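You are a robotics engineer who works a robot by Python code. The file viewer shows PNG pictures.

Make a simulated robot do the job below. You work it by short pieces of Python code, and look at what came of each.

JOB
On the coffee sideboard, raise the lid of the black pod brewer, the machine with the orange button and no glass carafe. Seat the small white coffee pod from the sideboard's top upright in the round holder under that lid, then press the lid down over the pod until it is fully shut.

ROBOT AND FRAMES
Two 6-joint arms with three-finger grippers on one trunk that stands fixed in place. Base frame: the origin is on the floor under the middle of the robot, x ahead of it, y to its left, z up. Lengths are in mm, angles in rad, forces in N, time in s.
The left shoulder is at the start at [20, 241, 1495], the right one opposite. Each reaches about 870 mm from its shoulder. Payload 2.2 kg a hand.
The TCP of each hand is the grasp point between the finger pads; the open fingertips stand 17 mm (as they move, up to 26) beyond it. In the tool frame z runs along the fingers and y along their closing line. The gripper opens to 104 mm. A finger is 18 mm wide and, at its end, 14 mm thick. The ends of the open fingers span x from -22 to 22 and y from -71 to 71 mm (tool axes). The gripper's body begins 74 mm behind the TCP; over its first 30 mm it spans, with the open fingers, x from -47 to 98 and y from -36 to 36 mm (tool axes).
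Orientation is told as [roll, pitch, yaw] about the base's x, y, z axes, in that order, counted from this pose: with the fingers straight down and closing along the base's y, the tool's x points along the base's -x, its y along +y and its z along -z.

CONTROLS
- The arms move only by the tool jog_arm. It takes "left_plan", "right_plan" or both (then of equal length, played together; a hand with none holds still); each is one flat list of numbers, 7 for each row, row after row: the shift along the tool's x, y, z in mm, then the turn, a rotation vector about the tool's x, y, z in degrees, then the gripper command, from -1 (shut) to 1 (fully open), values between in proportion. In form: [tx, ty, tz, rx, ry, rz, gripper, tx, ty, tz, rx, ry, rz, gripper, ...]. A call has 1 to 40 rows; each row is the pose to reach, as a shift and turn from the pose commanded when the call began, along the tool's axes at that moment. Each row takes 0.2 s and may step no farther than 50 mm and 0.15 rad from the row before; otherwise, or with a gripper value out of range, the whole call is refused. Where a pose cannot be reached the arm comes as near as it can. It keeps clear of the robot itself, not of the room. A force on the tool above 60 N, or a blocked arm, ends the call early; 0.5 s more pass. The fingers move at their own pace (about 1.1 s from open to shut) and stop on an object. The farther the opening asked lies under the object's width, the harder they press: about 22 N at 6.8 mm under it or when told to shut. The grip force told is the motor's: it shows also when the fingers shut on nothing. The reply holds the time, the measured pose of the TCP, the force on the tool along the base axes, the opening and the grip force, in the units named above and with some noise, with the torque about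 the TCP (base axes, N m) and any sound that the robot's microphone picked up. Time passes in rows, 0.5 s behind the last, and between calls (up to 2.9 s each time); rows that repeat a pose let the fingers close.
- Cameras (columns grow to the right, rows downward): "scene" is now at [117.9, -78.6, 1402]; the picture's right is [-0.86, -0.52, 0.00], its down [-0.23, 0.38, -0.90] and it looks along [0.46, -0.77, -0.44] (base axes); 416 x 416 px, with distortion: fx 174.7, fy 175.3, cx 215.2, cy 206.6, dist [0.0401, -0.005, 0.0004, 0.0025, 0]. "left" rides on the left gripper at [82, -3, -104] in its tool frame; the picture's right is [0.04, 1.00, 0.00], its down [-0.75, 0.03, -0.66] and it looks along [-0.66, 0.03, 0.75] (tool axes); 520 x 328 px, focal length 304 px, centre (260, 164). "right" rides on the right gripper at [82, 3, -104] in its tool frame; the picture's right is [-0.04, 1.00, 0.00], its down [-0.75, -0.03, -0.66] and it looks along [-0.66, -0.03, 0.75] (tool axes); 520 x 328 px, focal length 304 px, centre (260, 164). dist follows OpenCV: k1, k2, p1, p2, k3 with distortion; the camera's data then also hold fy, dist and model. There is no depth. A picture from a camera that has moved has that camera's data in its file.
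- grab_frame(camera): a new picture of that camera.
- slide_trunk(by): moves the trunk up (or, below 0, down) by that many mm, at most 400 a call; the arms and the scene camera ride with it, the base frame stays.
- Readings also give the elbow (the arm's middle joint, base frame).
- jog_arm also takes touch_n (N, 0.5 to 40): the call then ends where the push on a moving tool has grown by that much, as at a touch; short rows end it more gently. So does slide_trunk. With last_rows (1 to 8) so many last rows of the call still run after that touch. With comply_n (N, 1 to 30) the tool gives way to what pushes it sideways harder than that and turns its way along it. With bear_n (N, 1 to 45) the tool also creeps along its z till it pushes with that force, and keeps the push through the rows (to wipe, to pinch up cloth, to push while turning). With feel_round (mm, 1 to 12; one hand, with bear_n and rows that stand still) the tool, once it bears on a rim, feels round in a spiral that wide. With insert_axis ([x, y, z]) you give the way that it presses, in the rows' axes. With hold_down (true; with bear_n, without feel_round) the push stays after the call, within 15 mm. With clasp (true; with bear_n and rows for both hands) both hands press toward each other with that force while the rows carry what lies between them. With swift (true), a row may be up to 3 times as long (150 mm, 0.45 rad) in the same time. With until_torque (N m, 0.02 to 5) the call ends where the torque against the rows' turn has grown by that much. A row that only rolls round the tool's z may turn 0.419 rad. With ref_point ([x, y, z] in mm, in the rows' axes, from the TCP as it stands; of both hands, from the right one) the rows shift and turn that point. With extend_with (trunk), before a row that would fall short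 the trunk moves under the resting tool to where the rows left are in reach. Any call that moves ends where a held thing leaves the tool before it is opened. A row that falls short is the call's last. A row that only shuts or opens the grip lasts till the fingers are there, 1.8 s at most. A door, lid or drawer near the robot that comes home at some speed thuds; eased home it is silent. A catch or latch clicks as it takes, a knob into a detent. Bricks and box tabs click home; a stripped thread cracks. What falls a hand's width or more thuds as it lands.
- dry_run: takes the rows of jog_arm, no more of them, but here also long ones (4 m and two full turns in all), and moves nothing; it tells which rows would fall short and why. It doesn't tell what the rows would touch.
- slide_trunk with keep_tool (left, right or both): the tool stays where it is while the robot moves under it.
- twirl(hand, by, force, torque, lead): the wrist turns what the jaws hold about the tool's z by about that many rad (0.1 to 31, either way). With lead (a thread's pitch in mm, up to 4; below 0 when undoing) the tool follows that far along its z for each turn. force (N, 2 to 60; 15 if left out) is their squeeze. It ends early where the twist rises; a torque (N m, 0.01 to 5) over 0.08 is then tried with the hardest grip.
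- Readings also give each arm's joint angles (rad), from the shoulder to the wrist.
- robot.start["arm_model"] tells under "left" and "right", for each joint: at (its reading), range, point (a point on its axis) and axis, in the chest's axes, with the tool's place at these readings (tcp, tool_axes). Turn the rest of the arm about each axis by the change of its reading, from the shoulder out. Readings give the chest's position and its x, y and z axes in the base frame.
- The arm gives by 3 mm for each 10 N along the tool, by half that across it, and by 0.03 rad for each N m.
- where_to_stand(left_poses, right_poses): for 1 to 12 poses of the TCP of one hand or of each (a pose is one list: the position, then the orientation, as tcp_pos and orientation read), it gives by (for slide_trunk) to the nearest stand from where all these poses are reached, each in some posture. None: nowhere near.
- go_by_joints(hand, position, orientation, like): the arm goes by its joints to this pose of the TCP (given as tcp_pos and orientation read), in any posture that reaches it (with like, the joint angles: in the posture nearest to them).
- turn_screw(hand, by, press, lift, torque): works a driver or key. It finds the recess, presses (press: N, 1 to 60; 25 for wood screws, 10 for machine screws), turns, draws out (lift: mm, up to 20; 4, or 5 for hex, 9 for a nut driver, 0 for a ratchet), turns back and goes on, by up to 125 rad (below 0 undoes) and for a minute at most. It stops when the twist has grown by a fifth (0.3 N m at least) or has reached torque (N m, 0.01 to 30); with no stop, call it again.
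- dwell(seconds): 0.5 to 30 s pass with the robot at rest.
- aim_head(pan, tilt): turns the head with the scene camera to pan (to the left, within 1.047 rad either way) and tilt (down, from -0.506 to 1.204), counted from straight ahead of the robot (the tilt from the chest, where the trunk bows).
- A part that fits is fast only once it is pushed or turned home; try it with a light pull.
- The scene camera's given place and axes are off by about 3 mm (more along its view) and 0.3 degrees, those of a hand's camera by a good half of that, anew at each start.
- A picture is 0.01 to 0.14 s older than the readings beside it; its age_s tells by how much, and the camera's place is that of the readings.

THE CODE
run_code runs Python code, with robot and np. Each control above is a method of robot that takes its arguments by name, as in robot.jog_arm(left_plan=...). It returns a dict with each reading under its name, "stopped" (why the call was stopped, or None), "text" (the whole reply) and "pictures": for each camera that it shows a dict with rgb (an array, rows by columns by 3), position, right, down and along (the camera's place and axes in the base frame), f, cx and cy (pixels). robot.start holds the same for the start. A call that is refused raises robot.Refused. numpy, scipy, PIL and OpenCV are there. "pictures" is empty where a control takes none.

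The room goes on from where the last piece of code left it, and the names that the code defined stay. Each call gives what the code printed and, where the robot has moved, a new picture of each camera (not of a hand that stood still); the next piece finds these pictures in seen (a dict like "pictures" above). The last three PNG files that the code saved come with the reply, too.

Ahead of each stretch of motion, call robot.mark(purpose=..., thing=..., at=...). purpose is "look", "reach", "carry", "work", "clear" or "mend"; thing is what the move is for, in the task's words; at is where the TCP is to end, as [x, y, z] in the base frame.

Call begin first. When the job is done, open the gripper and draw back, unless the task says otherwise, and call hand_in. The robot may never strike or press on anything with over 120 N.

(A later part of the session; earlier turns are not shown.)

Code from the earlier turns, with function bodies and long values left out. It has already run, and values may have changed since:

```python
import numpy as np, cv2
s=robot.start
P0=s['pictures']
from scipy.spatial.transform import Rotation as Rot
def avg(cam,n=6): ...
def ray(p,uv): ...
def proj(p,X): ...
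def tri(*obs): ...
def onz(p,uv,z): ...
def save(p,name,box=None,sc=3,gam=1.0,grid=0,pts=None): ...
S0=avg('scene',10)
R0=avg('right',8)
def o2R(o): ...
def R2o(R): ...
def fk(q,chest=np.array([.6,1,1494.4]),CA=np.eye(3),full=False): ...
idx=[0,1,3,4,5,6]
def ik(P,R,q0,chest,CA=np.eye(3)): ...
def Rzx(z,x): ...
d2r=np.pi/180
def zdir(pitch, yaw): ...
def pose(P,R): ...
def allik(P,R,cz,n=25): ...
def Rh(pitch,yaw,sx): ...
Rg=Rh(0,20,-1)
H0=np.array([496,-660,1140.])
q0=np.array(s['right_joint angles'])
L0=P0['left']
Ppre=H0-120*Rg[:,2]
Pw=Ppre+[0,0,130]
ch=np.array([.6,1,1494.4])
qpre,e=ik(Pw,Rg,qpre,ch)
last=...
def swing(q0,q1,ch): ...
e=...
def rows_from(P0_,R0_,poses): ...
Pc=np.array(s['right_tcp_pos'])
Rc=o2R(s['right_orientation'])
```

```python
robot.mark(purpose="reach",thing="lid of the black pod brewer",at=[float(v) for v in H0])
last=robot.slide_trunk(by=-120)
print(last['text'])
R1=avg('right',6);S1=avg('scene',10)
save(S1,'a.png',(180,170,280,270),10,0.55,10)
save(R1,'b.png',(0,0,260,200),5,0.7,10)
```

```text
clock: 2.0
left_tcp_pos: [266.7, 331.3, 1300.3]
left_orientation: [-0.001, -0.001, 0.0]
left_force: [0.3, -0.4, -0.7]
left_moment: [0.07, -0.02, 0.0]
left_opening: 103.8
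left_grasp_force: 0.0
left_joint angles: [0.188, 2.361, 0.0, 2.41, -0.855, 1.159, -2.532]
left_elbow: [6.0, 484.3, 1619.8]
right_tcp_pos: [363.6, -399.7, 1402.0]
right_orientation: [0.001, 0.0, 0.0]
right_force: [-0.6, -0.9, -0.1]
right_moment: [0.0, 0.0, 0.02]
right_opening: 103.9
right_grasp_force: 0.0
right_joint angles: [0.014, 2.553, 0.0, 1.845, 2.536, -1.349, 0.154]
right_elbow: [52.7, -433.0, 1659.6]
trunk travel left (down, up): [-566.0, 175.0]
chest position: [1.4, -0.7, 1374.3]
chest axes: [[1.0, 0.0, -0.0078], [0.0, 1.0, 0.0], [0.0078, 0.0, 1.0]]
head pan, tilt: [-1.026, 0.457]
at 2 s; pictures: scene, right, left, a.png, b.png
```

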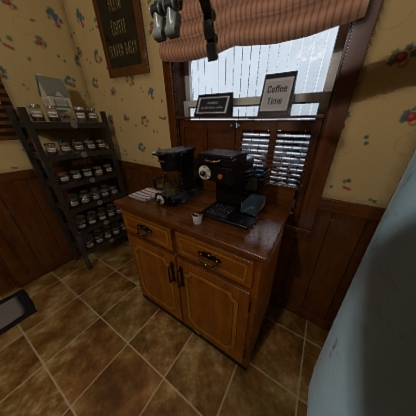

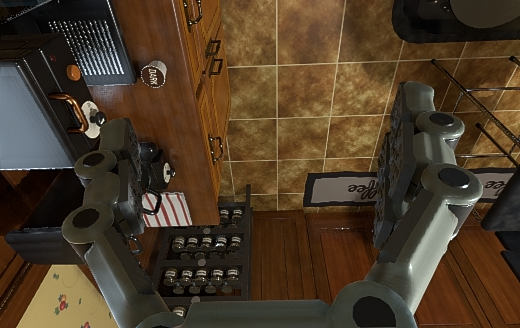

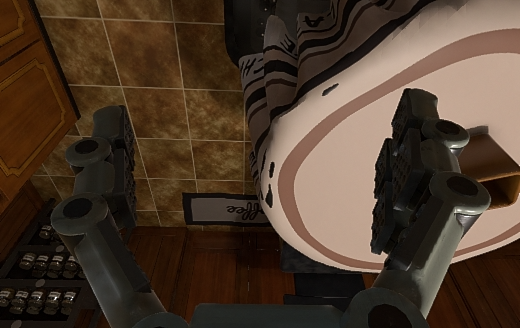

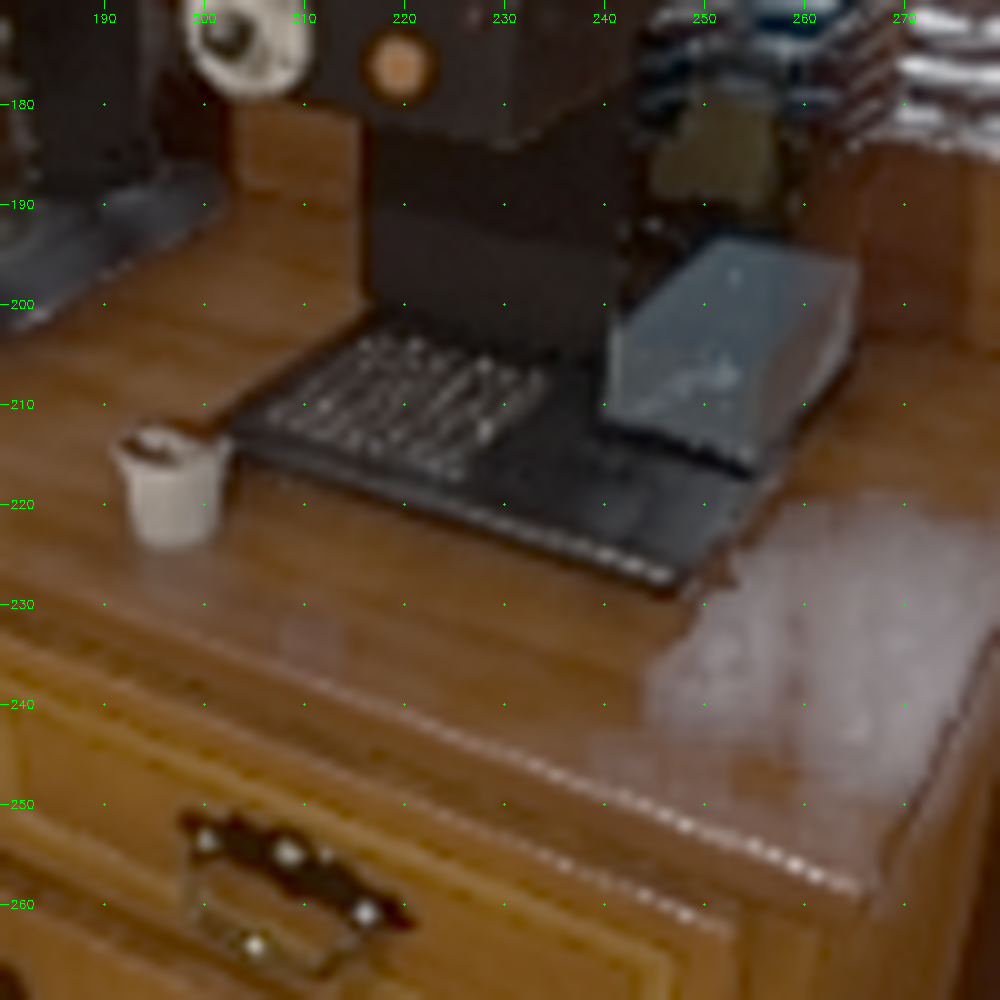

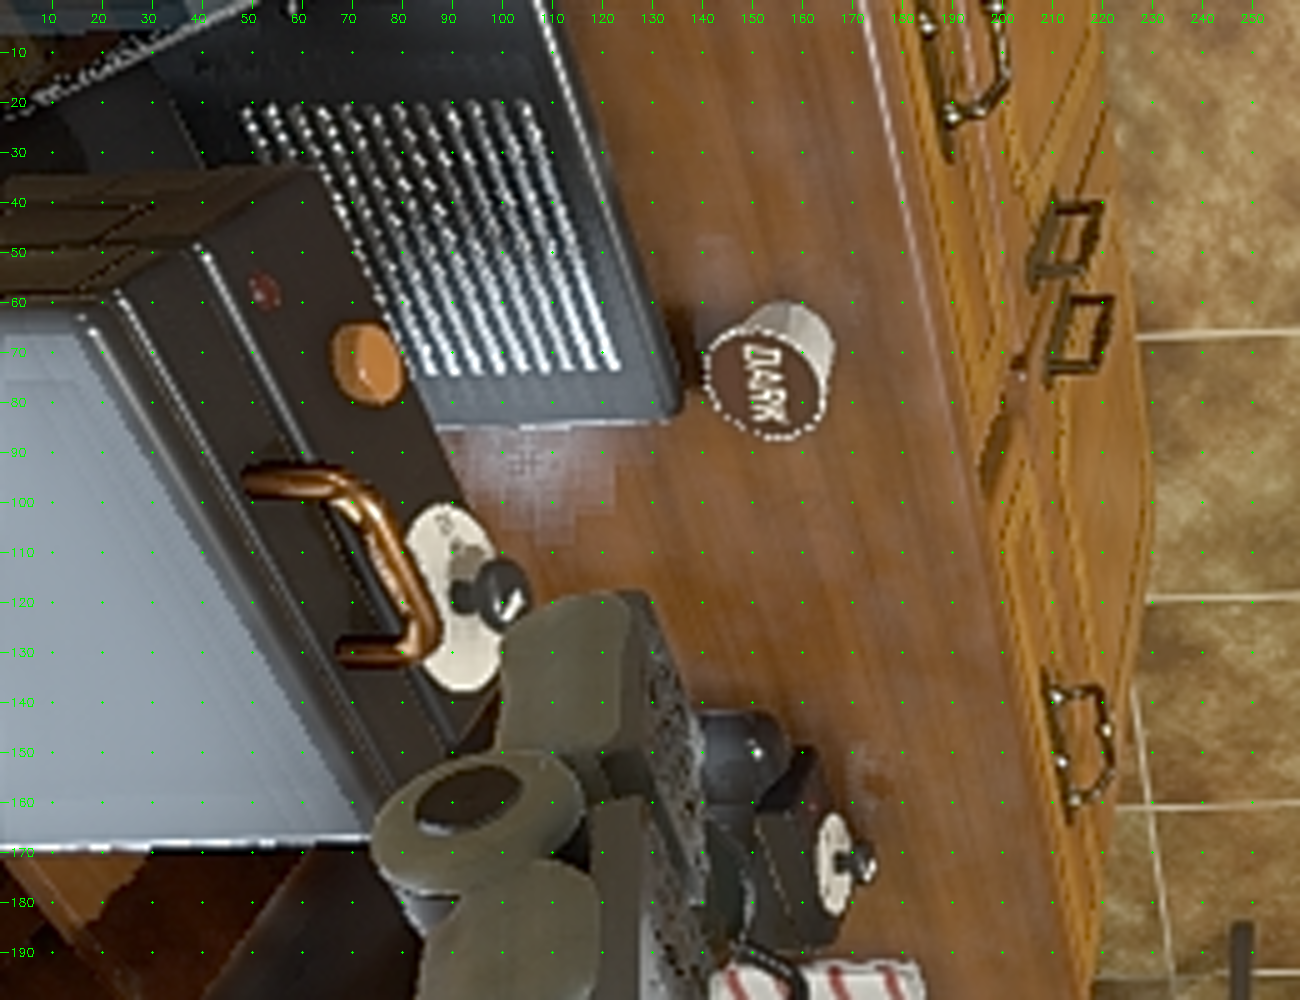

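```python
for n,a,b,c,d in [('podtop',(197.8,235.5),(165.3,54.5),(196.8,214.3),(153,76)),('button',(219.2,202.8),(105,43),(219.5,176),(75,72.5)),('knob',(202.6,199),(124.5,85),(202.2,173.3),(100,118.5))]:
    print(n,tri((S0,a),(R0,b),(S1,c),(R1,d)))
print(tri((S0,(219,188)),(R0,(86,60.3)),(R1,(48.5,96))),tri((S0,(207.5,186.5)),(R0,(99,91.3)),(R1,(67,130))))
for uv in [(48.5,96),(65,96.3),(73,102),(85,124),(81,130),(67,130)]: print(onz(R1,uv,1140))
def chest(): return np.array(last['chest position']),np.array(last['chest axes']).T
ch,CA=chest();q0=np.array(last['right_joint angles'])
for pit,yaw,P in [(25,40,(440,-530,1270)),(30,30,(440,-530,1270)),(40,30,(440,-530,1250)),(20,30,(450,-540,1260))]:
    R=Rh(pit,yaw,-1);q,e=ik(np.array(P,float),R,qpre,ch,CA);print(pit,yaw,P,q[idx],e.round(2),swing(q0,q,ch))
```

```text
podtop (array([ 555.5, -636.4,  897.1]), [1.4, 1.3, 1.4, 1.1])
button (array([ 462.3, -678.3, 1079.5]), [1.9, 1.5, 1.4, 1.8])
knob (array([ 542. , -669.7, 1081.9]), [0.9, 1.5, 1.9, 0.2])
(array([ 466.9, -684.7, 1144.9]), [1.2, 1.0, 0.9]) (array([ 525.4, -688.3, 1139.6]), [0.8, 0.2, 0.9])
[ 469.2 -687.5 1140. ]
[ 470.5 -665.7 1140. ]
[ 479.4 -658.8 1140. ]
[ 515.  -657.3 1140. ]
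[ 525.  -667.5 1140. ]
[ 524.2 -687.9 1140. ]
25 40 (440, -530, 1270) [ 0.04  1.27  2.33  0.12 -1.64  0.07] 0.0 (np.float64(62.0), np.float64(105.0), np.float64(1252.0), array([ 411., -553., 1254.]))
30 30 (440, -530, 1270) [ 0.31  0.89  2.26 -0.04 -1.9  -0.31] 0.0 (np.float64(68.0), np.float64(113.0), np.float64(1258.0), array([ 413., -563., 1261.]))
40 30 (440, -530, 1250) [ 0.28  1.02  2.23  0.24 -1.88 -0.07] 0.0 (np.float64(69.0), np.float64(99.0), np.float64(1248.0), array([ 404., -555., 1255.]))
20 30 (450, -540, 1260) [ 0.24  0.79  2.22 -0.3  -1.76 -0.44] 0.0 (np.float64(63.0), np.float64(122.0), np.float64(1246.0), array([ 431., -575., 1251.]))
at 2 s; pictures: none, as the robot has not moved
```

```python
Rw=Rh(12,35,-1);Pw=np.array([450,-545,1225.])
qw,e=ik(Pw,Rw,qpre,ch,CA);print(qw,swing(q0,qw,ch))
robot.mark(purpose="reach",thing="lid of the black pod brewer",at=[497,-658,1140])
last=robot.go_by_joints(hand="right",position=[float(v) for v in Pw],orientation=[float(v) for v in R2o(Rw)],like=[float(v) for v in qw])
print(last['text'])
R2=avg('right',6)
save(R2,'a.png',None,2,0.6,20)
```

```text
[ 0.04  0.83  0.    2.2  -0.42 -1.54 -0.33] (np.float64(55.0), np.float64(128.0), np.float64(1212.0), array([ 442., -578., 1222.]))
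clock: 5.2
left_tcp_pos: [267.6, 328.8, 1300.2]
left_orientation: [-0.001, -0.001, 0.0]
left_force: [0.2, -0.2, -0.3]
left_moment: [-0.01, 0.0, 0.02]
left_opening: 103.8
left_grasp_force: 0.1
left_joint angles: [0.187, 2.361, 0.0, 2.41, -0.857, 1.157, -2.532]
left_elbow: [7.9, 486.4, 1621.3]
right_tcp_pos: [449.2, -545.3, 1224.6]
right_orientation: [-1.394, -0.118, 0.597]
right_force: [0.1, 0.2, 0.1]
right_moment: [-0.02, -0.01, -0.02]
right_opening: 103.9
right_grasp_force: 0.1
right_joint angles: [-0.721, 2.3, 0.0, 2.204, 0.356, -1.587, 1.127]
right_elbow: [196.3, -498.0, 1523.7]
trunk travel left (down, up): [-566.0, 175.0]
chest position: [1.3, -1.1, 1374.3]
chest axes: [[1.0, 0.0, -0.0077], [0.0, 1.0, 0.0003], [0.0077, -0.0003, 1.0]]
head pan, tilt: [-1.026, 0.457]
at 5 s; pictures: scene, right, a.png
```

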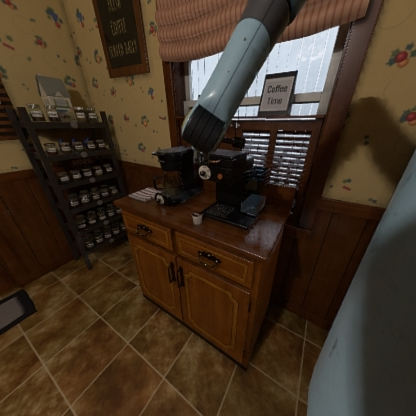

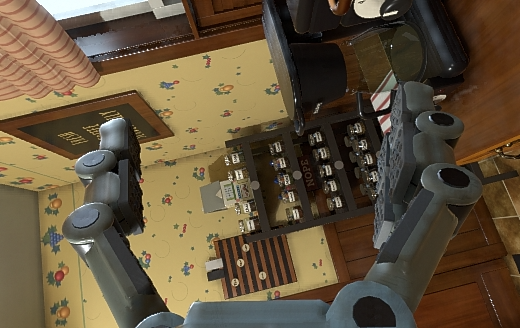

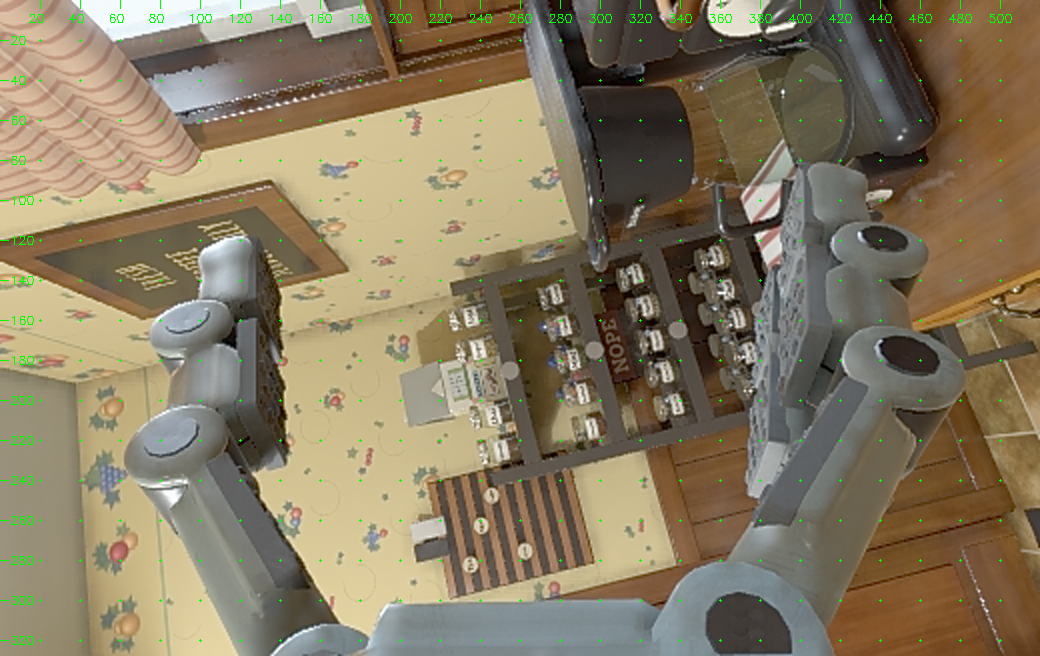

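```python
L1=avg('left',3)
print('table marks',tri((L0,(316.5,54.5)),(L1,(329,88.5))),tri((L0,(268,156)),(L1,(270,195))))
qc=np.array(last['right_joint angles'])
for cz in (1300,1250,1200,1150,1100,1050):
  c=np.array([1.,-1,cz]);print('cz',cz)
  L=[('h-%d,%d'%(p,y),(497,-660,1140),Rh(p,y,-1)) for p,y in [(0,20),(20,20),(20,30)]]+[('o-%d'%p,(496,-850,1285),Rh(p,20,-1)) for p in (30,45,55)]
  L+=[('pod%d,%d'%(p,y),(556,-637,897),Rzx(zdir(p,y),(0,0,1))) for p,y in [(35,50),(50,50),(50,70)]]
  L+=[('hold%d,%d'%(p,y),(500,-760,1140),Rzx(zdir(p,y),(0,0,1))) for p,y in [(35,10),(50,10),(50,30)]]
  for n,P,R in L:
    sol=[q[idx] for q,e in allik(np.array(P,float),R,cz,14) if q[1]>1.57]
    print('  ',n,*sol)
ch,CA=chest()
for back in (140,100):
    P=H0-back*Rg[:,2];q,e=ik(P,Rg,qpre,ch,CA);print(P,q,swing(qc,q,ch))
```

```text
table marks (array([ 373.2,  428.2, 1024.7]), [0.4, 0.4]) (array([613.3, 363.3, 999.4]), [0.5, 0.5])
cz 1300
   h-0,20
   h-20,20 [-0.8   2.34  1.73  0.7  -1.2   0.98]
   h-20,30 [-0.71  2.16  1.81 -2.73  1.18 -2.19] [-0.71  2.16  1.81  0.41 -1.18  0.95]
   o-30 [-0.58  2.16  1.06  1.23 -0.72  0.02]
   o-45 [-0.67  2.21  0.81 -1.24  0.75  2.68]
   o-55 [-0.87  2.25  0.48 -0.72  0.92  2.34] [-0.86  2.25  0.48  2.42 -0.92 -0.81]
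   pod35,50
   pod50,50
   pod50,70
   hold35,10 [-0.86  2.31  1.26  1.26 -0.89 -1.21] [-0.86  2.31  1.25 -1.88  0.89  1.93]
   hold50,10 [-0.86  2.3   1.08  1.75 -0.84 -1.67]
   hold50,30 [-0.68  2.15  1.23  1.59 -0.68 -1.93] [-0.68  2.15  1.23 -1.56  0.68  1.21]
cz 1250
   h-0,20
   h-20,20 [-0.65  2.31  1.76  0.73 -1.22  0.84] [-0.65  2.31  1.76 -2.41  1.22 -2.3 ]
   h-20,30 [-0.53  2.11  1.84 -2.68  1.19 -2.37] [-0.53  2.11  1.84  0.47 -1.19  0.77]
   o-30 [-0.53  2.2   0.99  1.36 -0.75 -0.14]
   o-45 [-0.67  2.26  0.68  2.04 -0.83 -0.61]
   o-55
   pod35,50
   pod50,50
   pod50,70
   hold35,10
   hold50,10 [-0.76  2.31  1.07 -1.36  0.92  1.39] [-0.76  2.31  1.07  1.78 -0.92 -1.75]
   hold50,30 [-0.58  2.16  1.21  1.64 -0.77 -2.03]
cz 1200
   h-0,20 [-0.71  2.35  1.78  0.53 -1.48  0.84]
   h-20,20 [-0.52  2.3   1.77 -2.35  1.23 -2.43] [-0.52  2.3   1.77  0.79 -1.23  0.71]
   h-20,30 [-0.38  2.09  1.85 -2.6   1.2  -2.52]
   o-30 [-0.53  2.26  0.88 -1.62  0.78  2.84] [-0.53  2.26  0.88  1.52 -0.78 -0.31]
   o-45 [-0.77  2.33  0.42 -0.88  0.95  2.34] [-0.77  2.33  0.42  2.26 -0.95 -0.8 ]
   o-55
   pod35,50 [-1.1   2.34  1.5   0.28 -0.58 -0.53]
   pod50,50 [-1.06  2.35  1.37 -2.09  0.3   1.86] [-1.05  2.35  1.38  1.05 -0.3  -1.28]
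   pod50,70
   hold35,10 [-0.65  2.31  1.24 -1.78  0.99  1.7 ] [-0.65  2.32  1.24  1.36 -0.99 -1.44]
   hold50,10 [-0.7   2.34  1.02 -1.31  1.    1.29] [-0.7   2.34  1.02  1.83 -1.   -1.85]
   hold50,30 [-0.51  2.19  1.17 -1.42  0.85  1.01] [-0.51  2.19  1.17  1.72 -0.85 -2.14]
cz 1150
   h-0,20 [-0.57  2.33  1.79  0.54 -1.47  0.71] [-0.57  2.33  1.79 -2.6   1.47 -2.43]
   h-20,20 [-0.41  2.32  1.75  0.86 -1.23  0.58]
   h-20,30 [-0.27  2.11  1.84  0.64 -1.19  0.49] [-0.27  2.11  1.84 -2.51  1.19 -2.65]
   o-30 [-0.56  2.33  0.72  1.73 -0.81 -0.5 ] [-0.56  2.33  0.72 -1.41  0.81  2.64]
   o-45
   o-55
   pod35,50
   pod50,50 [-0.9   2.31  1.43  1.25 -0.37 -1.56]
   pod50,70 [-0.85  2.18  1.4  -1.45  0.17  0.74]
   hold35,10 [-0.58  2.34  1.2  -1.71  1.03  1.58] [-0.58  2.34  1.2   1.43 -1.03 -1.56]
   hold50,10 [-0.66  2.37  0.94  1.9  -1.07 -1.95] [-0.66  2.37  0.94 -1.24  1.07  1.19]
   hold50,30 [-0.47  2.25  1.1   1.83 -0.92 -2.24] [-0.47  2.25  1.1  -1.32  0.92  0.9 ]
cz 1100
   h-0,20 [-0.45  2.34  1.78  0.58 -1.44  0.6 ]
   h-20,20 [-0.33  2.35  1.71 -2.19  1.21 -2.67]
   h-20,30 [-0.18  2.17  1.81  0.75 -1.16  0.4 ] [-0.18  2.17  1.8  -2.39  1.16 -2.75]
   o-30 [-0.7   2.4   0.39  2.04 -0.89 -0.78] [-0.7   2.4   0.39 -1.1   0.89  2.36]
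   o-45
   o-55
   pod35,50 [-0.76  2.22  1.62 -2.56  0.59  2.1 ]
   pod50,50
   pod50,70 [-0.69  2.15  1.43 -1.35  0.3   0.59] [-0.69  2.15  1.43  1.79 -0.3  -2.55]
   hold35,10 [-0.54  2.39  1.12  1.52 -1.07 -1.69] [-0.54  2.39  1.12 -1.62  1.07  1.45]
   hold50,10 [-0.65  2.42  0.81 -1.15  1.15  1.06] [-0.65  2.42  0.81  1.99 -1.15 -2.08]
   hold50,30 [-0.46  2.31  0.99 -1.2   0.99  0.78] [-0.46  2.31  0.99  1.94 -0.99 -2.36]
cz 1050
   h-0,20 [-0.36  2.37  1.76  0.64 -1.39  0.49]
   h-20,20 [-0.27  2.41  1.65  1.05 -1.18  0.35] [-0.27  2.41  1.65 -2.09  1.18 -2.79]
   h-20,30 [-0.13  2.25  1.75 -2.27  1.11 -2.84] [-0.13  2.25  1.75  0.87 -1.11  0.31]
   o-30
   o-45
   o-55
   pod35,50 [-0.61  2.19  1.64  0.75 -0.62 -1.28] [-0.61  2.19  1.64 -2.39  0.62  1.86]
   pod50,50 [-0.63  2.27  1.47  1.54 -0.54 -1.94]
   pod50,70 [-0.56  2.14  1.44 -1.29  0.42  0.49]
   hold35,10 [-0.53  2.43  1.01  1.62 -1.1  -1.83] [-0.53  2.43  1.01 -1.52  1.1   1.32]
   hold50,10 [-0.7   2.47  0.6  -1.04  1.24  0.91] [-0.7   2.47  0.6   2.11 -1.24 -2.23]
   hold50,30 [-0.49  2.37  0.84 -1.06  1.07  0.65] [-0.49  2.37  0.84  2.08 -1.07 -2.49]
[ 448.12 -528.44 1140.  ] [ 0.07  0.33  0.    1.9  -1.13 -1.35 -0.38] (np.float64(96.0), np.float64(106.0), np.float64(1144.0), array([ 424., -637., 1210.]))
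[ 461.8  -566.03 1140.  ] [ 0.1   0.44  0.    1.82 -1.04 -1.34 -0.33] (np.float64(108.0), np.float64(111.0), np.float64(1144.0), array([ 428., -657., 1219.]))
at 5 s; pictures: none, as the robot has not moved
```

```python
from scipy.spatial.transform import Slerp, RotationSpline
from scipy.interpolate import PchipInterpolator
def cur(): return np.array(last['right_tcp_pos']),o2R(last['right_orientation'])
def g_of(mm): return float(np.clip(mm/52-1,-1,1))
G=1.0
def path(wps,start=None,v=30,w=0.11,ease=True):
    P,R=start if start is not None else cur()
    W=[(P,R,G)]+[(np.array(p,float),r,g) for p,r,g in wps]
    d=[max(np.linalg.norm(b[0]-a[0])/v,Rot.from_matrix(a[1].T@b[1]).magnitude()/w,1e-3) for a,b in zip(W,W[1:])]
    T=np.r_[0,np.cumsum(d)];n=max(2,int(np.ceil(T[-1]*(1.25 if ease else 1))))
    u=np.arange(1,n+1)/n
    if ease: u=0.5*u+0.5*(3*u**2-2*u**3)
    t=np.clip(u*T[-1],0,T[-1])
    Ps=PchipInterpolator(T,[a[0] for a in W])(t);Rs=Slerp(T,Rot.from_matrix([a[1] for a in W]))(t).as_matrix();gs=np.interp(t,T,[a[2] for a in W])
    return list(zip(Ps,Rs,gs))
def check(poses):
    ch,CA=chest();q=np.array(last['right_joint angles']);out=[]
    for P,R,g in poses:
        q,e=ik(P,R,q,ch,CA);out.append(np.r_[q[idx],e])
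    return np.array(out)
def brief(r):
    print('stopped:',r['stopped'])
    for l in r['text'].split('\n'):
        if not l.startswith(('left_','chest axes','head')): print(l)
def run(poses,start=None,dry=True,**kw):
    global last,G,CMD
    P,R=start if start is not None else cur()
    rows=rows_from(P,R,poses)
    if dry:
        t=robot.dry_run(right_plan=rows)['text']
        if 'would fall short' in t: print(t);print(check(poses));return None
    last=robot.jog_arm(right_plan=rows,**kw);G=float(poses[-1][2]);CMD=(poses[-1][0],poses[-1][1]);brief(last);return last
H0=np.array([498,-658,1140.]);Rg=Rh(5,25,-1)
print(ik(H0-55*Rg[:,2],Rg,qc,np.array([1,-1,1280.])))
robot.mark(purpose="reach",thing="lid of the black pod brewer",at=[float(v) for v in H0-12*Rg[:,2]])
last=robot.slide_trunk(by=-90)
run(path([(H0-55*Rg[:,2],Rg,g_of(36))],v=18,w=0.06))
R3=avg('right',6);S3=avg('scene',10)
hp=np.array([[469.2,-687.5,1140],[470.5,-665.7,1140],[479.4,-658.8,1140],[497,-658,1140],[515,-657.3,1140],[525,-667.5,1140],[524.2,-687.9,1140]])
save(R3,'a.png',(130,0,390,200),5,0.6,10,proj(R3,hp))
save(S3,'b.png',(170,100,270,200),10,0.55,10,proj(S3,hp))
```

```text
(array([-0.82,  2.38,  0.  ,  1.95,  0.5 , -1.55,  1.08]), np.float64(4.97718175106545e-13))
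stopped: None
clock: 8.3
right_tcp_pos: [475.3, -608.9, 1144.1]
right_orientation: [-1.49, -0.032, 0.437]
right_force: [0.4, 1.2, 0.5]
right_moment: [0.04, 0.03, -0.02]
right_opening: 35.4
right_grasp_force: 0.0
right_joint angles: [-0.791, 2.36, 0.0, 1.965, 0.48, -1.562, 1.072]
right_elbow: [226.1, -484.5, 1429.9]
right joints allow a turn about the tool's z of: [1.92, -4.014]
trunk travel left (down, up): [-476.0, 265.0]
chest position: [6.3, -0.3, 1284.5]
at 8 s; pictures: scene, right, left, a.png, b.png
```

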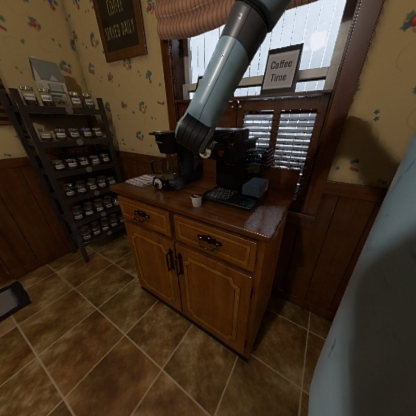

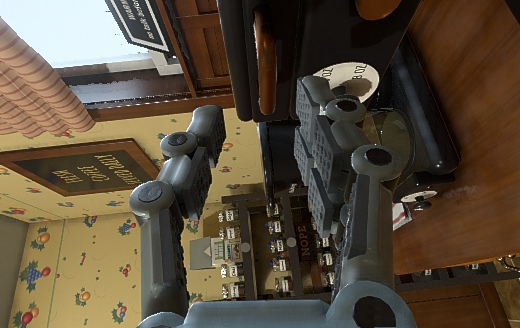

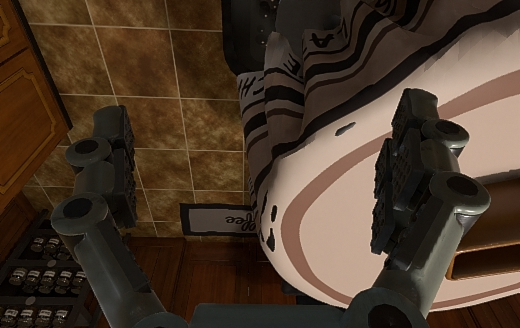

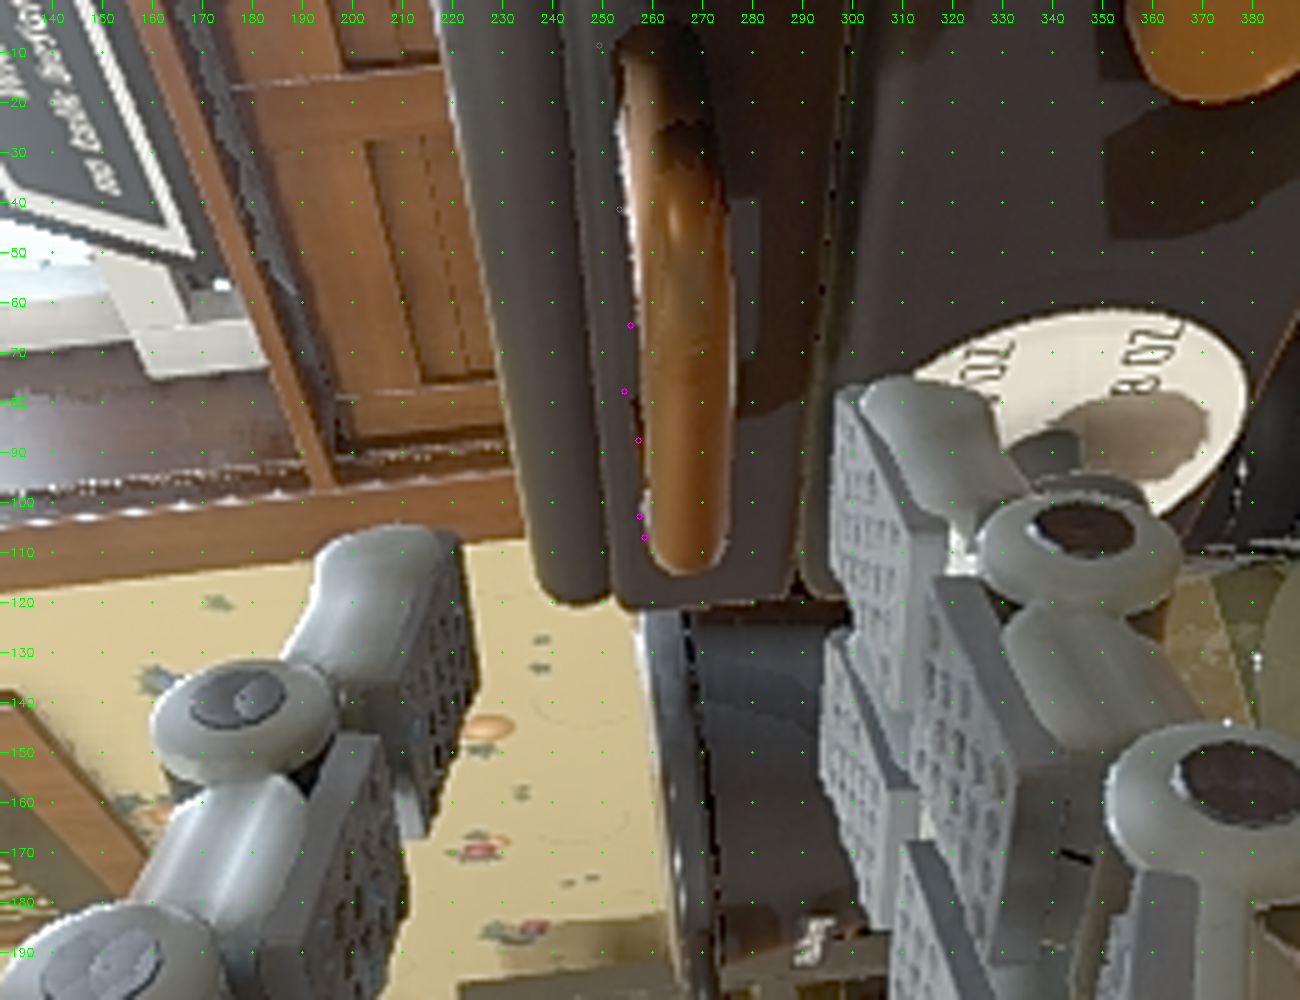

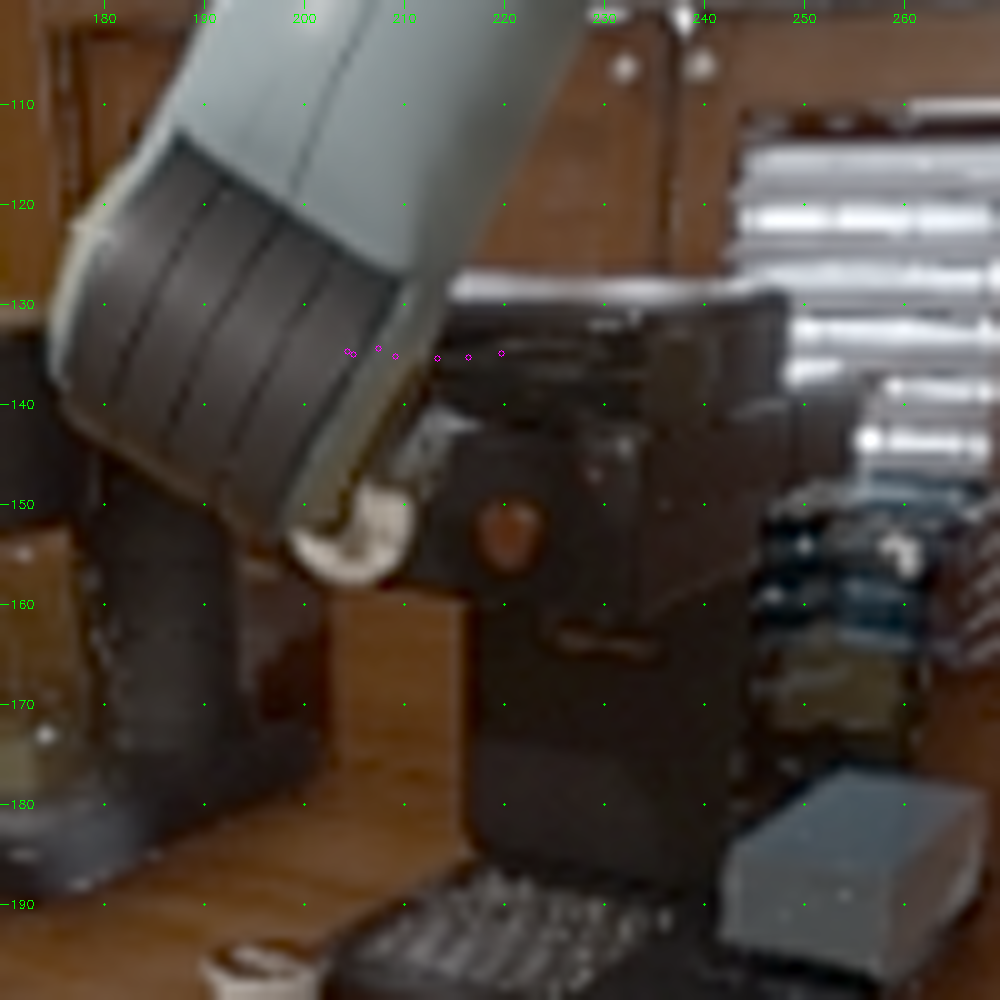

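```python
def onpl(p,uv,ax,val):
    o,v=ray(p,uv);return (o+v*(val-o[ax])/v[ax]).round(1)
for z in (1135,1134):
    hp=np.array([onz(R1,uv,z) for uv in [(48.5,96),(65,96.3),(73,102),(79.5,113),(85,124),(81,130),(67,130)]]);print(hp,proj(R3,hp))
    print(np.array([onz(R0,uv,z) for uv in [(86,60.3),(100,60.5),(105.5,65),(110,75),(114,86),(111,91),(99,91.3)]]))
for uv in [(226,50),(246,50),(296,50),(290,100)]: print('front',onpl(R3,uv,1,-690))
for uv in [(248,129),(248,140),(233,131),(233,143),(254,140)]: print('side',onpl(S3,uv,0,415))
for z in (1155,1160):
  print([onz(R0,uv,z) for uv in [(63,30),(0,30),(32,126),(100,124),(0,77),(102,120)]])
save(S1,'a.png',(190,140,270,200),12,0.5,10)
```

```text
[[ 471.7 -691.5 1135. ]
 [ 473.1 -669.3 1135. ]
 [ 482.1 -662.3 1135. ]
 [ 499.7 -660.9 1135. ]
 [ 518.2 -660.9 1135. ]
 [ 528.3 -671.2 1135. ]
 [ 527.4 -691.9 1135. ]] [[258.22   6.42]
 [262.76  39.09]
 [264.58  62.19]
 [265.38  85.65]
 [265.81 104.3 ]
 [264.32 100.45]
 [261.05  75.53]]
[[ 471.8 -691.  1135. ]
 [ 473.1 -668.  1135. ]
 [ 481.  -661.8 1135. ]
 [ 498.6 -660.7 1135. ]
 [ 518.9 -661.1 1135. ]
 [ 528.2 -669.8 1135. ]
 [ 527.9 -691.2 1135. ]]
[[ 472.2 -692.3 1134. ]
 [ 473.6 -670.1 1134. ]
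 [ 482.6 -663.1 1134. ]
 [ 500.2 -661.6 1134. ]
 [ 518.8 -661.6 1134. ]
 [ 528.9 -672.  1134. ]
 [ 528.1 -692.7 1134. ]] [[259.94   6.02]
 [264.55  38.5 ]
 [266.3   61.5 ]
 [266.96  85.05]
 [267.26 103.78]
 [265.66  99.86]
 [262.36  75.15]]
[[ 472.2 -691.6 1134. ]
 [ 473.4 -668.6 1134. ]
 [ 481.4 -662.4 1134. ]
 [ 499.1 -661.3 1134. ]
 [ 519.4 -661.7 1134. ]
 [ 528.7 -670.4 1134. ]
 [ 528.4 -691.8 1134. ]]
front [ 498.5 -690.  1156.1]
front [ 500.2 -690.  1143.8]
front [ 504.5 -690.  1112.3]
front [ 557.5 -690.  1113. ]
side [ 415.  -826.6 1155.1]
side [ 415.  -836.9 1112.2]
side [ 415.  -686.7 1154.4]
side [ 415.  -691.2 1114.5]
side [ 415.  -911.9 1105.8]
[array([ 417.6, -694. , 1155. ]), array([ 414. , -787.2, 1155. ]), array([ 582.5, -830.2, 1155. ]), array([ 583.1, -702.9, 1155. ]), array([ 486.2, -831.6, 1155. ]), array([ 574.7, -695.9, 1155. ])]
[array([ 416.2, -690.8, 1160. ]), array([ 412.6, -783.1, 1160. ]), array([ 579.3, -825.6, 1160. ]), array([ 579.9, -699.6, 1160. ]), array([ 484.1, -827. , 1160. ]), array([ 571.6, -692.7, 1160. ])]
at 8 s; pictures: a.png
```

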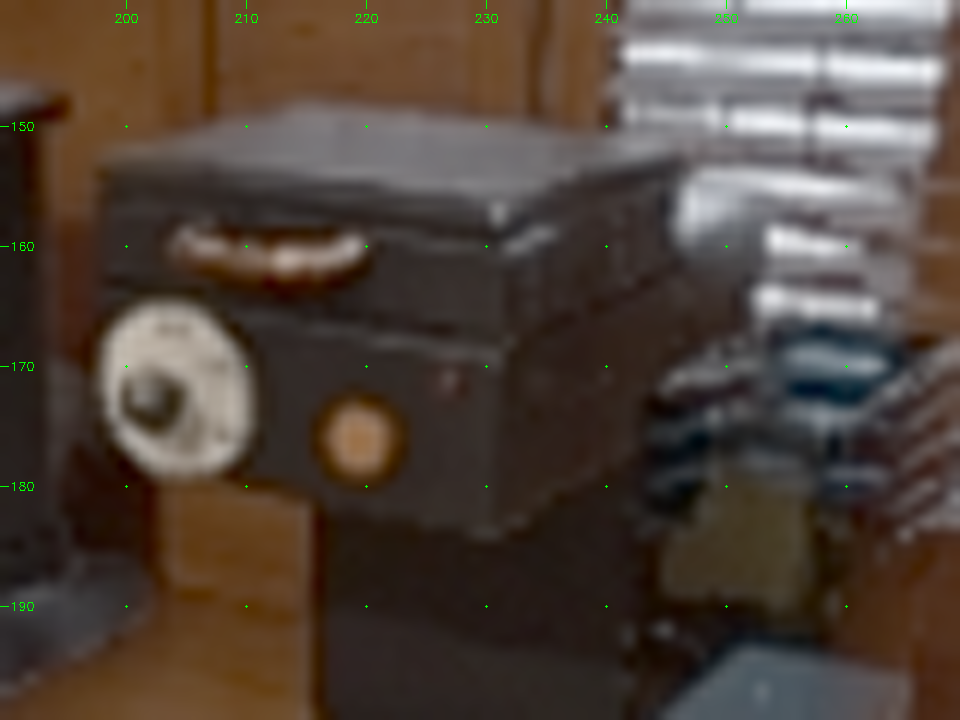

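```python
H0=np.array([501,-661.5,1133.8]);Pg=H0-12*Rg[:,2]
robot.mark(purpose="reach",thing="lid of the black pod brewer",at=[float(v) for v in Pg])
ps=path([(H0-35*Rg[:,2],Rg,g_of(28)),(Pg,Rg,g_of(28))],start=CMD,v=12)
ps+=[(Pg,Rg,-1)]
run(ps,start=CMD)
R4=avg('right',4)
save(R4,'a.png',(130,0,390,220),4,0.6,10,proj(R4,hp))
```

```text
stopped: None
clock: 10.6
right_tcp_pos: [497.4, -649.4, 1136.0]
right_orientation: [-1.493, -0.029, 0.438]
right_force: [1.5, -1.0, 3.2]
right_moment: [-0.01, 0.1, 0.0]
right_opening: 9.4
right_grasp_force: 21.7
right_joint angles: [-0.846, 2.328, 0.0, 1.801, 0.438, -1.44, 1.04]
right_elbow: [226.2, -491.6, 1412.0]
right joints allow a turn about the tool's z of: [1.92, -4.014]
trunk travel left (down, up): [-476.0, 265.0]
chest position: [6.9, -0.0, 1284.6]
at 11 s; pictures: scene, right, a.png
```

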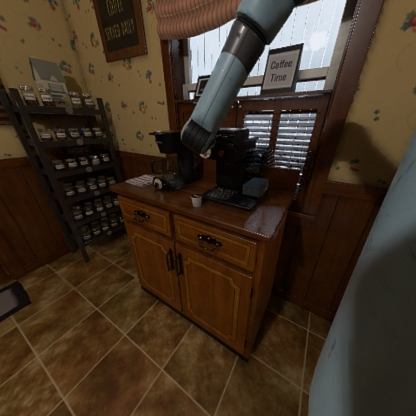

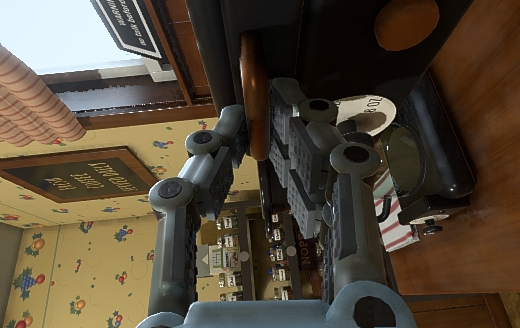

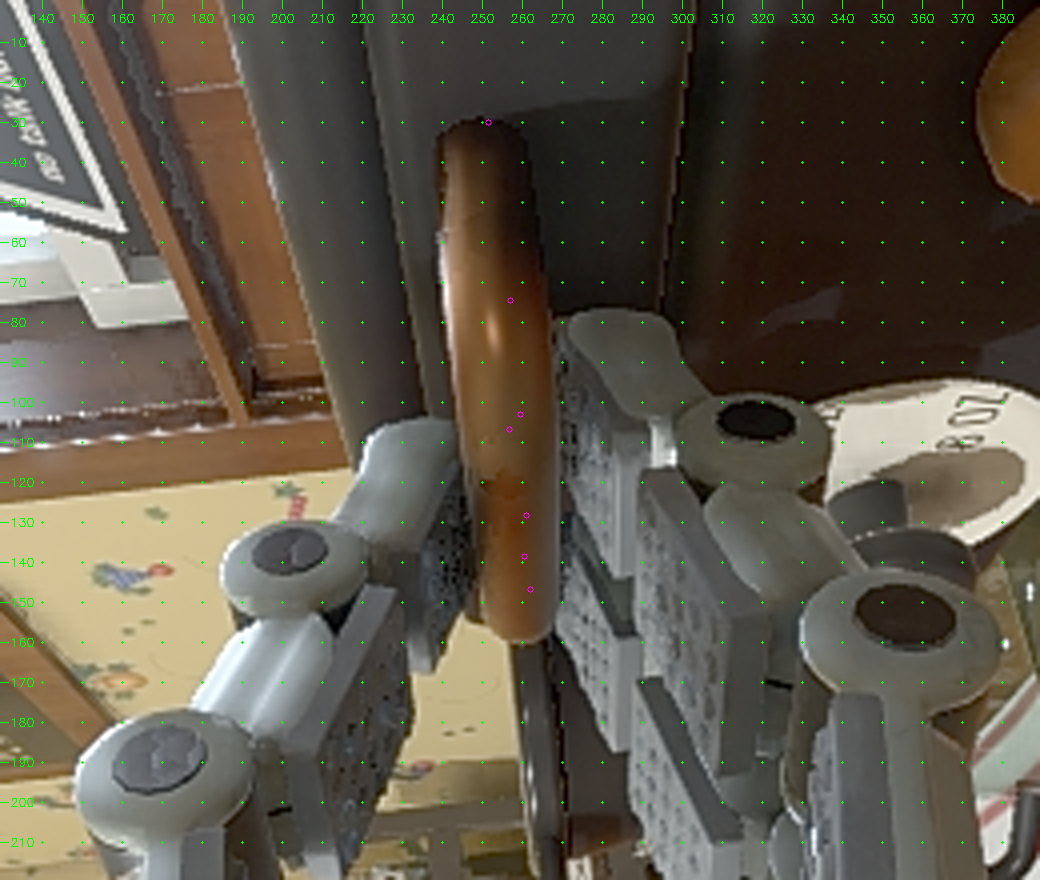

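```python
HG=np.array([500,-832,1113.])
def Rx(a): return Rot.from_rotvec([a*d2r,0,0]).as_matrix()
def arc(phi,rot,HGx=None):
    h=HG if HGx is None else HGx
    B=h+Rx(phi)@(H0-h);R=Rx(rot)@Rg
    return B-12*R[:,2],R
ps=[(*arc(a,a),-1) for a in (0.7,1.8,3.2,4.8,6.5,8.2,9.9,11.6,13,14)]
robot.mark(purpose="work",thing="lid of the black pod brewer",at=[float(v) for v in ps[-1][0]])
run(ps,start=CMD,touch_n=32)
R5=avg('right',4);S5=avg('scene',8)
save(R5,'a.png',(130,0,390,220),4,0.6,10,proj(R5,HG+(hp+[0,0,1.5]-HG)@Rx(14).T))
save(S5,'b.png',(180,90,280,190),10,0.5,10)
```

```text
stopped: None
clock: 13.0
right_tcp_pos: [498.4, -656.4, 1175.7]
right_orientation: [-1.256, -0.123, 0.426]
right_force: [2.2, 7.4, -1.0]
right_moment: [0.12, 0.34, 0.34]
right_opening: 8.1
right_grasp_force: 21.4
right_joint angles: [-0.538, 2.183, 0.0, 1.84, 0.576, -1.239, 0.778]
right_elbow: [158.6, -522.8, 1433.2]
right joints allow a turn about the tool's z of: [2.094, -3.665]
trunk travel left (down, up): [-476.0, 265.0]
chest position: [7.9, 0.6, 1284.4]
at 13 s; pictures: scene, right, a.png, b.png
```

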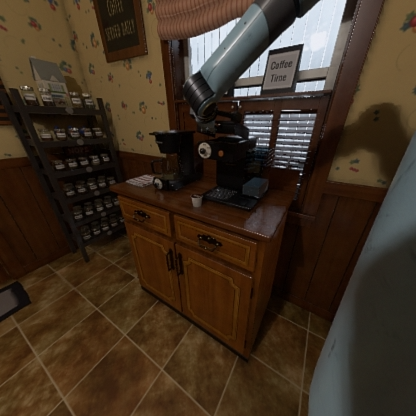

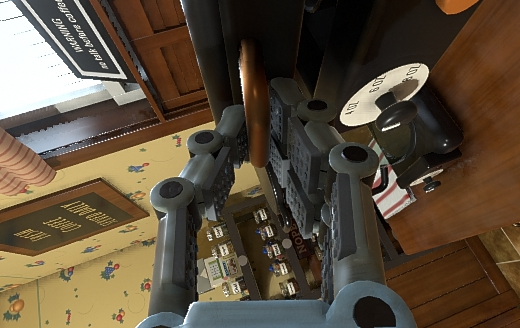

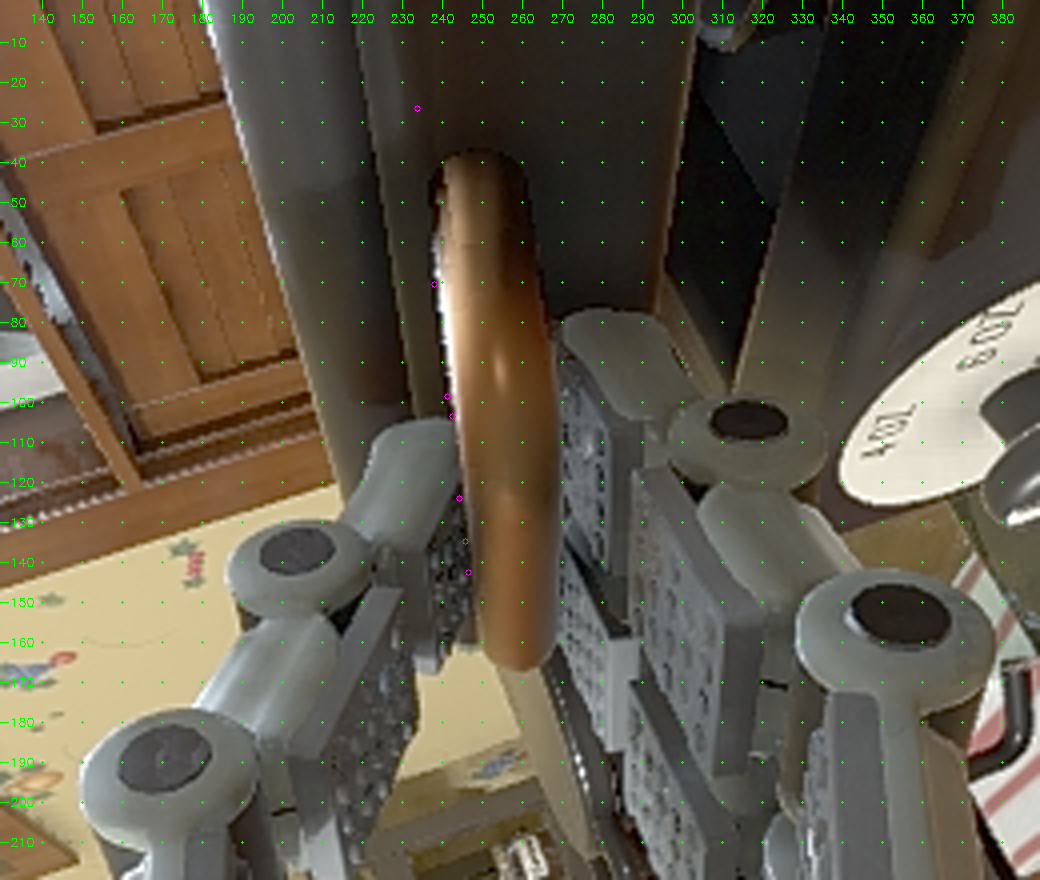

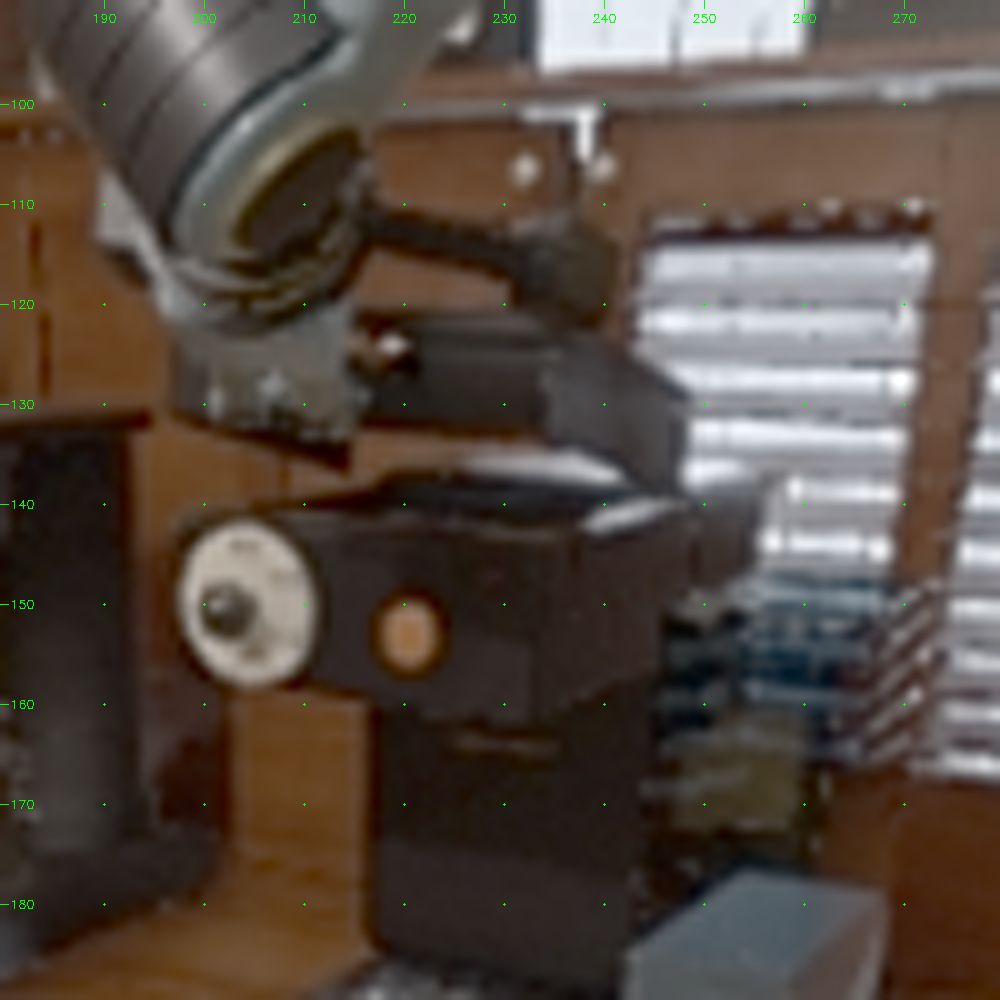

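```python
def bearing(p,uv):
    o,v=ray(p,uv);return np.degrees(np.arctan2(v[2],-v[1]))
for nm,p in (('R3',R3),('R4',R4),('R5',R5)):
    print(nm,p['position'])
    g=p['rgb'].mean(2)
    for v in (5,25):
        row=np.log(g[v-1:v+2].mean(0)+5);d=np.diff(row)
        pk=[(u+.5,round(d[u],2),round(bearing(p,(u+.5,v)),2)) for u in range(170,345) if abs(d[u])>0.09 and abs(d[u])>=abs(d[u-1]) and abs(d[u])>=abs(d[u+1])]
        print(v,[(a,float(b),float(c)) for a,b,c in pk])
print(onpl(R4,(251,28.7),0,467.5),onpl(R5,(250,36.7),0,467.5),onpl(R3,(260,5),0,467.5))
print(onpl(R4,(260,160.5),0,524),onpl(R5,(259,167),0,524),onpl(R3,(267,114.3),0,524))
save(R5,'a.png',(160,0,520,160),4,0.45,10)
save(S5,'b.png',(210,110,265,160),18,0.45,5)
save(S3,'c.png',(210,110,265,160),18,0.45,5)
```

```text
R3 [ 357.1 -548.4 1145.5]
5 [(171.5, -0.39, 13.5), (175.5, 0.23, 12.74), (195.5, -0.43, 8.83), (199.5, 0.09, 8.03), (208.5, -0.34, 6.21), (216.5, 1.07, 4.57), (228.5, -0.09, 2.08), (236.5, -0.1, 0.4), (241.5, 0.77, -0.65), (245.5, 0.13, -1.5), (248.5, -0.14, -2.13), (255.5, -0.34, -3.62), (257.5, -0.33, -4.05), (260.5, -0.12, -4.69), (262.5, -0.13, -5.11), (265.5, 0.13, -5.75), (267.5, 0.19, -6.18), (299.5, -1.07, -12.97), (302.5, -0.2, -13.6), (305.5, 0.15, -14.23), (312.5, -0.14, -15.68), (318.5, 0.16, -16.92)]
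25 [(170.5, -0.62, 15.06), (172.5, 0.77, 14.66), (175.5, -0.11, 14.06), (177.5, -0.24, 13.65), (181.5, 0.27, 12.83), (221.5, -0.78, 4.28), (236.5, -0.11, 0.92), (239.5, -0.11, 0.25), (243.5, 0.92, -0.66), (249.5, -0.13, -2.02), (252.5, 1.36, -2.71), (254.5, -0.67, -3.16), (260.5, -0.46, -4.53), (262.5, -0.52, -4.99), (264.5, -0.37, -5.45), (266.5, 0.26, -5.91), (268.5, -0.24, -6.36), (272.5, 0.42, -7.28), (297.5, -0.64, -12.97), (299.5, -0.36, -13.42), (301.5, 0.14, -13.87), (304.5, 0.61, -14.54)]
R4 [ 379.6 -590.5 1138.1]
5 [(186.5, -0.57, 10.79), (212.5, -0.09, 5.56), (220.5, 0.53, 3.91), (225.5, 0.09, 2.87), (228.5, -0.12, 2.25), (296.5, -0.1, -12.19), (298.5, -0.11, -12.62), (301.5, 0.36, -13.25), (303.5, -1.05, -13.67), (309.5, 0.17, -14.92), (311.5, 0.15, -15.33), (321.5, -0.15, -17.4), (334.5, -0.12, -20.03)]
25 [(172.5, 0.29, 14.84), (192.5, -0.37, 10.72), (195.5, -0.09, 10.09), (216.5, -0.1, 5.54), (219.5, -0.1, 4.88), (223.5, 1.33, 3.99), (275.5, -0.11, -7.82), (300.5, -1.35, -13.51), (302.5, 0.1, -13.96), (305.5, 0.1, -14.63), (308.5, 0.11, -15.3), (310.5, 0.1, -15.74)]
R5 [ 378.6 -599.9 1192.9]
5 [(173.5, -0.38, -1.65), (180.5, 0.96, -3.01), (182.5, -0.62, -3.4), (184.5, -0.22, -3.79), (209.5, -0.09, -8.84), (211.5, -0.13, -9.25), (214.5, -0.13, -9.87), (218.5, 1.02, -10.7), (227.5, -0.16, -12.59), (230.5, -0.09, -13.22), (239.5, -0.09, -15.12), (303.5, 0.44, -28.75), (305.5, -0.34, -29.17), (309.5, 0.1, -30.0), (313.5, -0.18, -30.83), (316.5, -0.34, -31.45), (319.5, -0.94, -32.07), (326.5, -0.1, -33.5), (330.5, -0.09, -34.31), (332.5, 0.1, -34.71), (335.5, 1.13, -35.31), (340.5, -0.11, -36.3)]
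25 [(176.5, -0.09, -0.98), (179.5, -0.33, -1.6), (181.5, 0.28, -2.01), (186.5, 1.12, -3.06), (191.5, -0.1, -4.11), (212.5, -0.09, -8.66), (215.5, -0.11, -9.32), (219.5, -0.14, -10.21), (221.5, 0.74, -10.66), (230.5, -0.22, -12.68), (233.5, -0.1, -13.36), (301.5, -1.8, -28.9), (305.5, 0.33, -29.79), (308.5, 0.09, -30.46), (311.5, 0.1, -31.13), (331.5, -0.41, -35.49), (340.5, -0.12, -37.39)]
[ 467.5 -687.9 1134.4] [ 467.5 -689.4 1165.6] [ 467.5 -687.2 1134.4]
[ 524.  -656.4 1135.7] [ 524. -659. 1174.] [ 524.  -657.2 1134.7]
at 13 s; pictures: a.png, b.png, c.png
```

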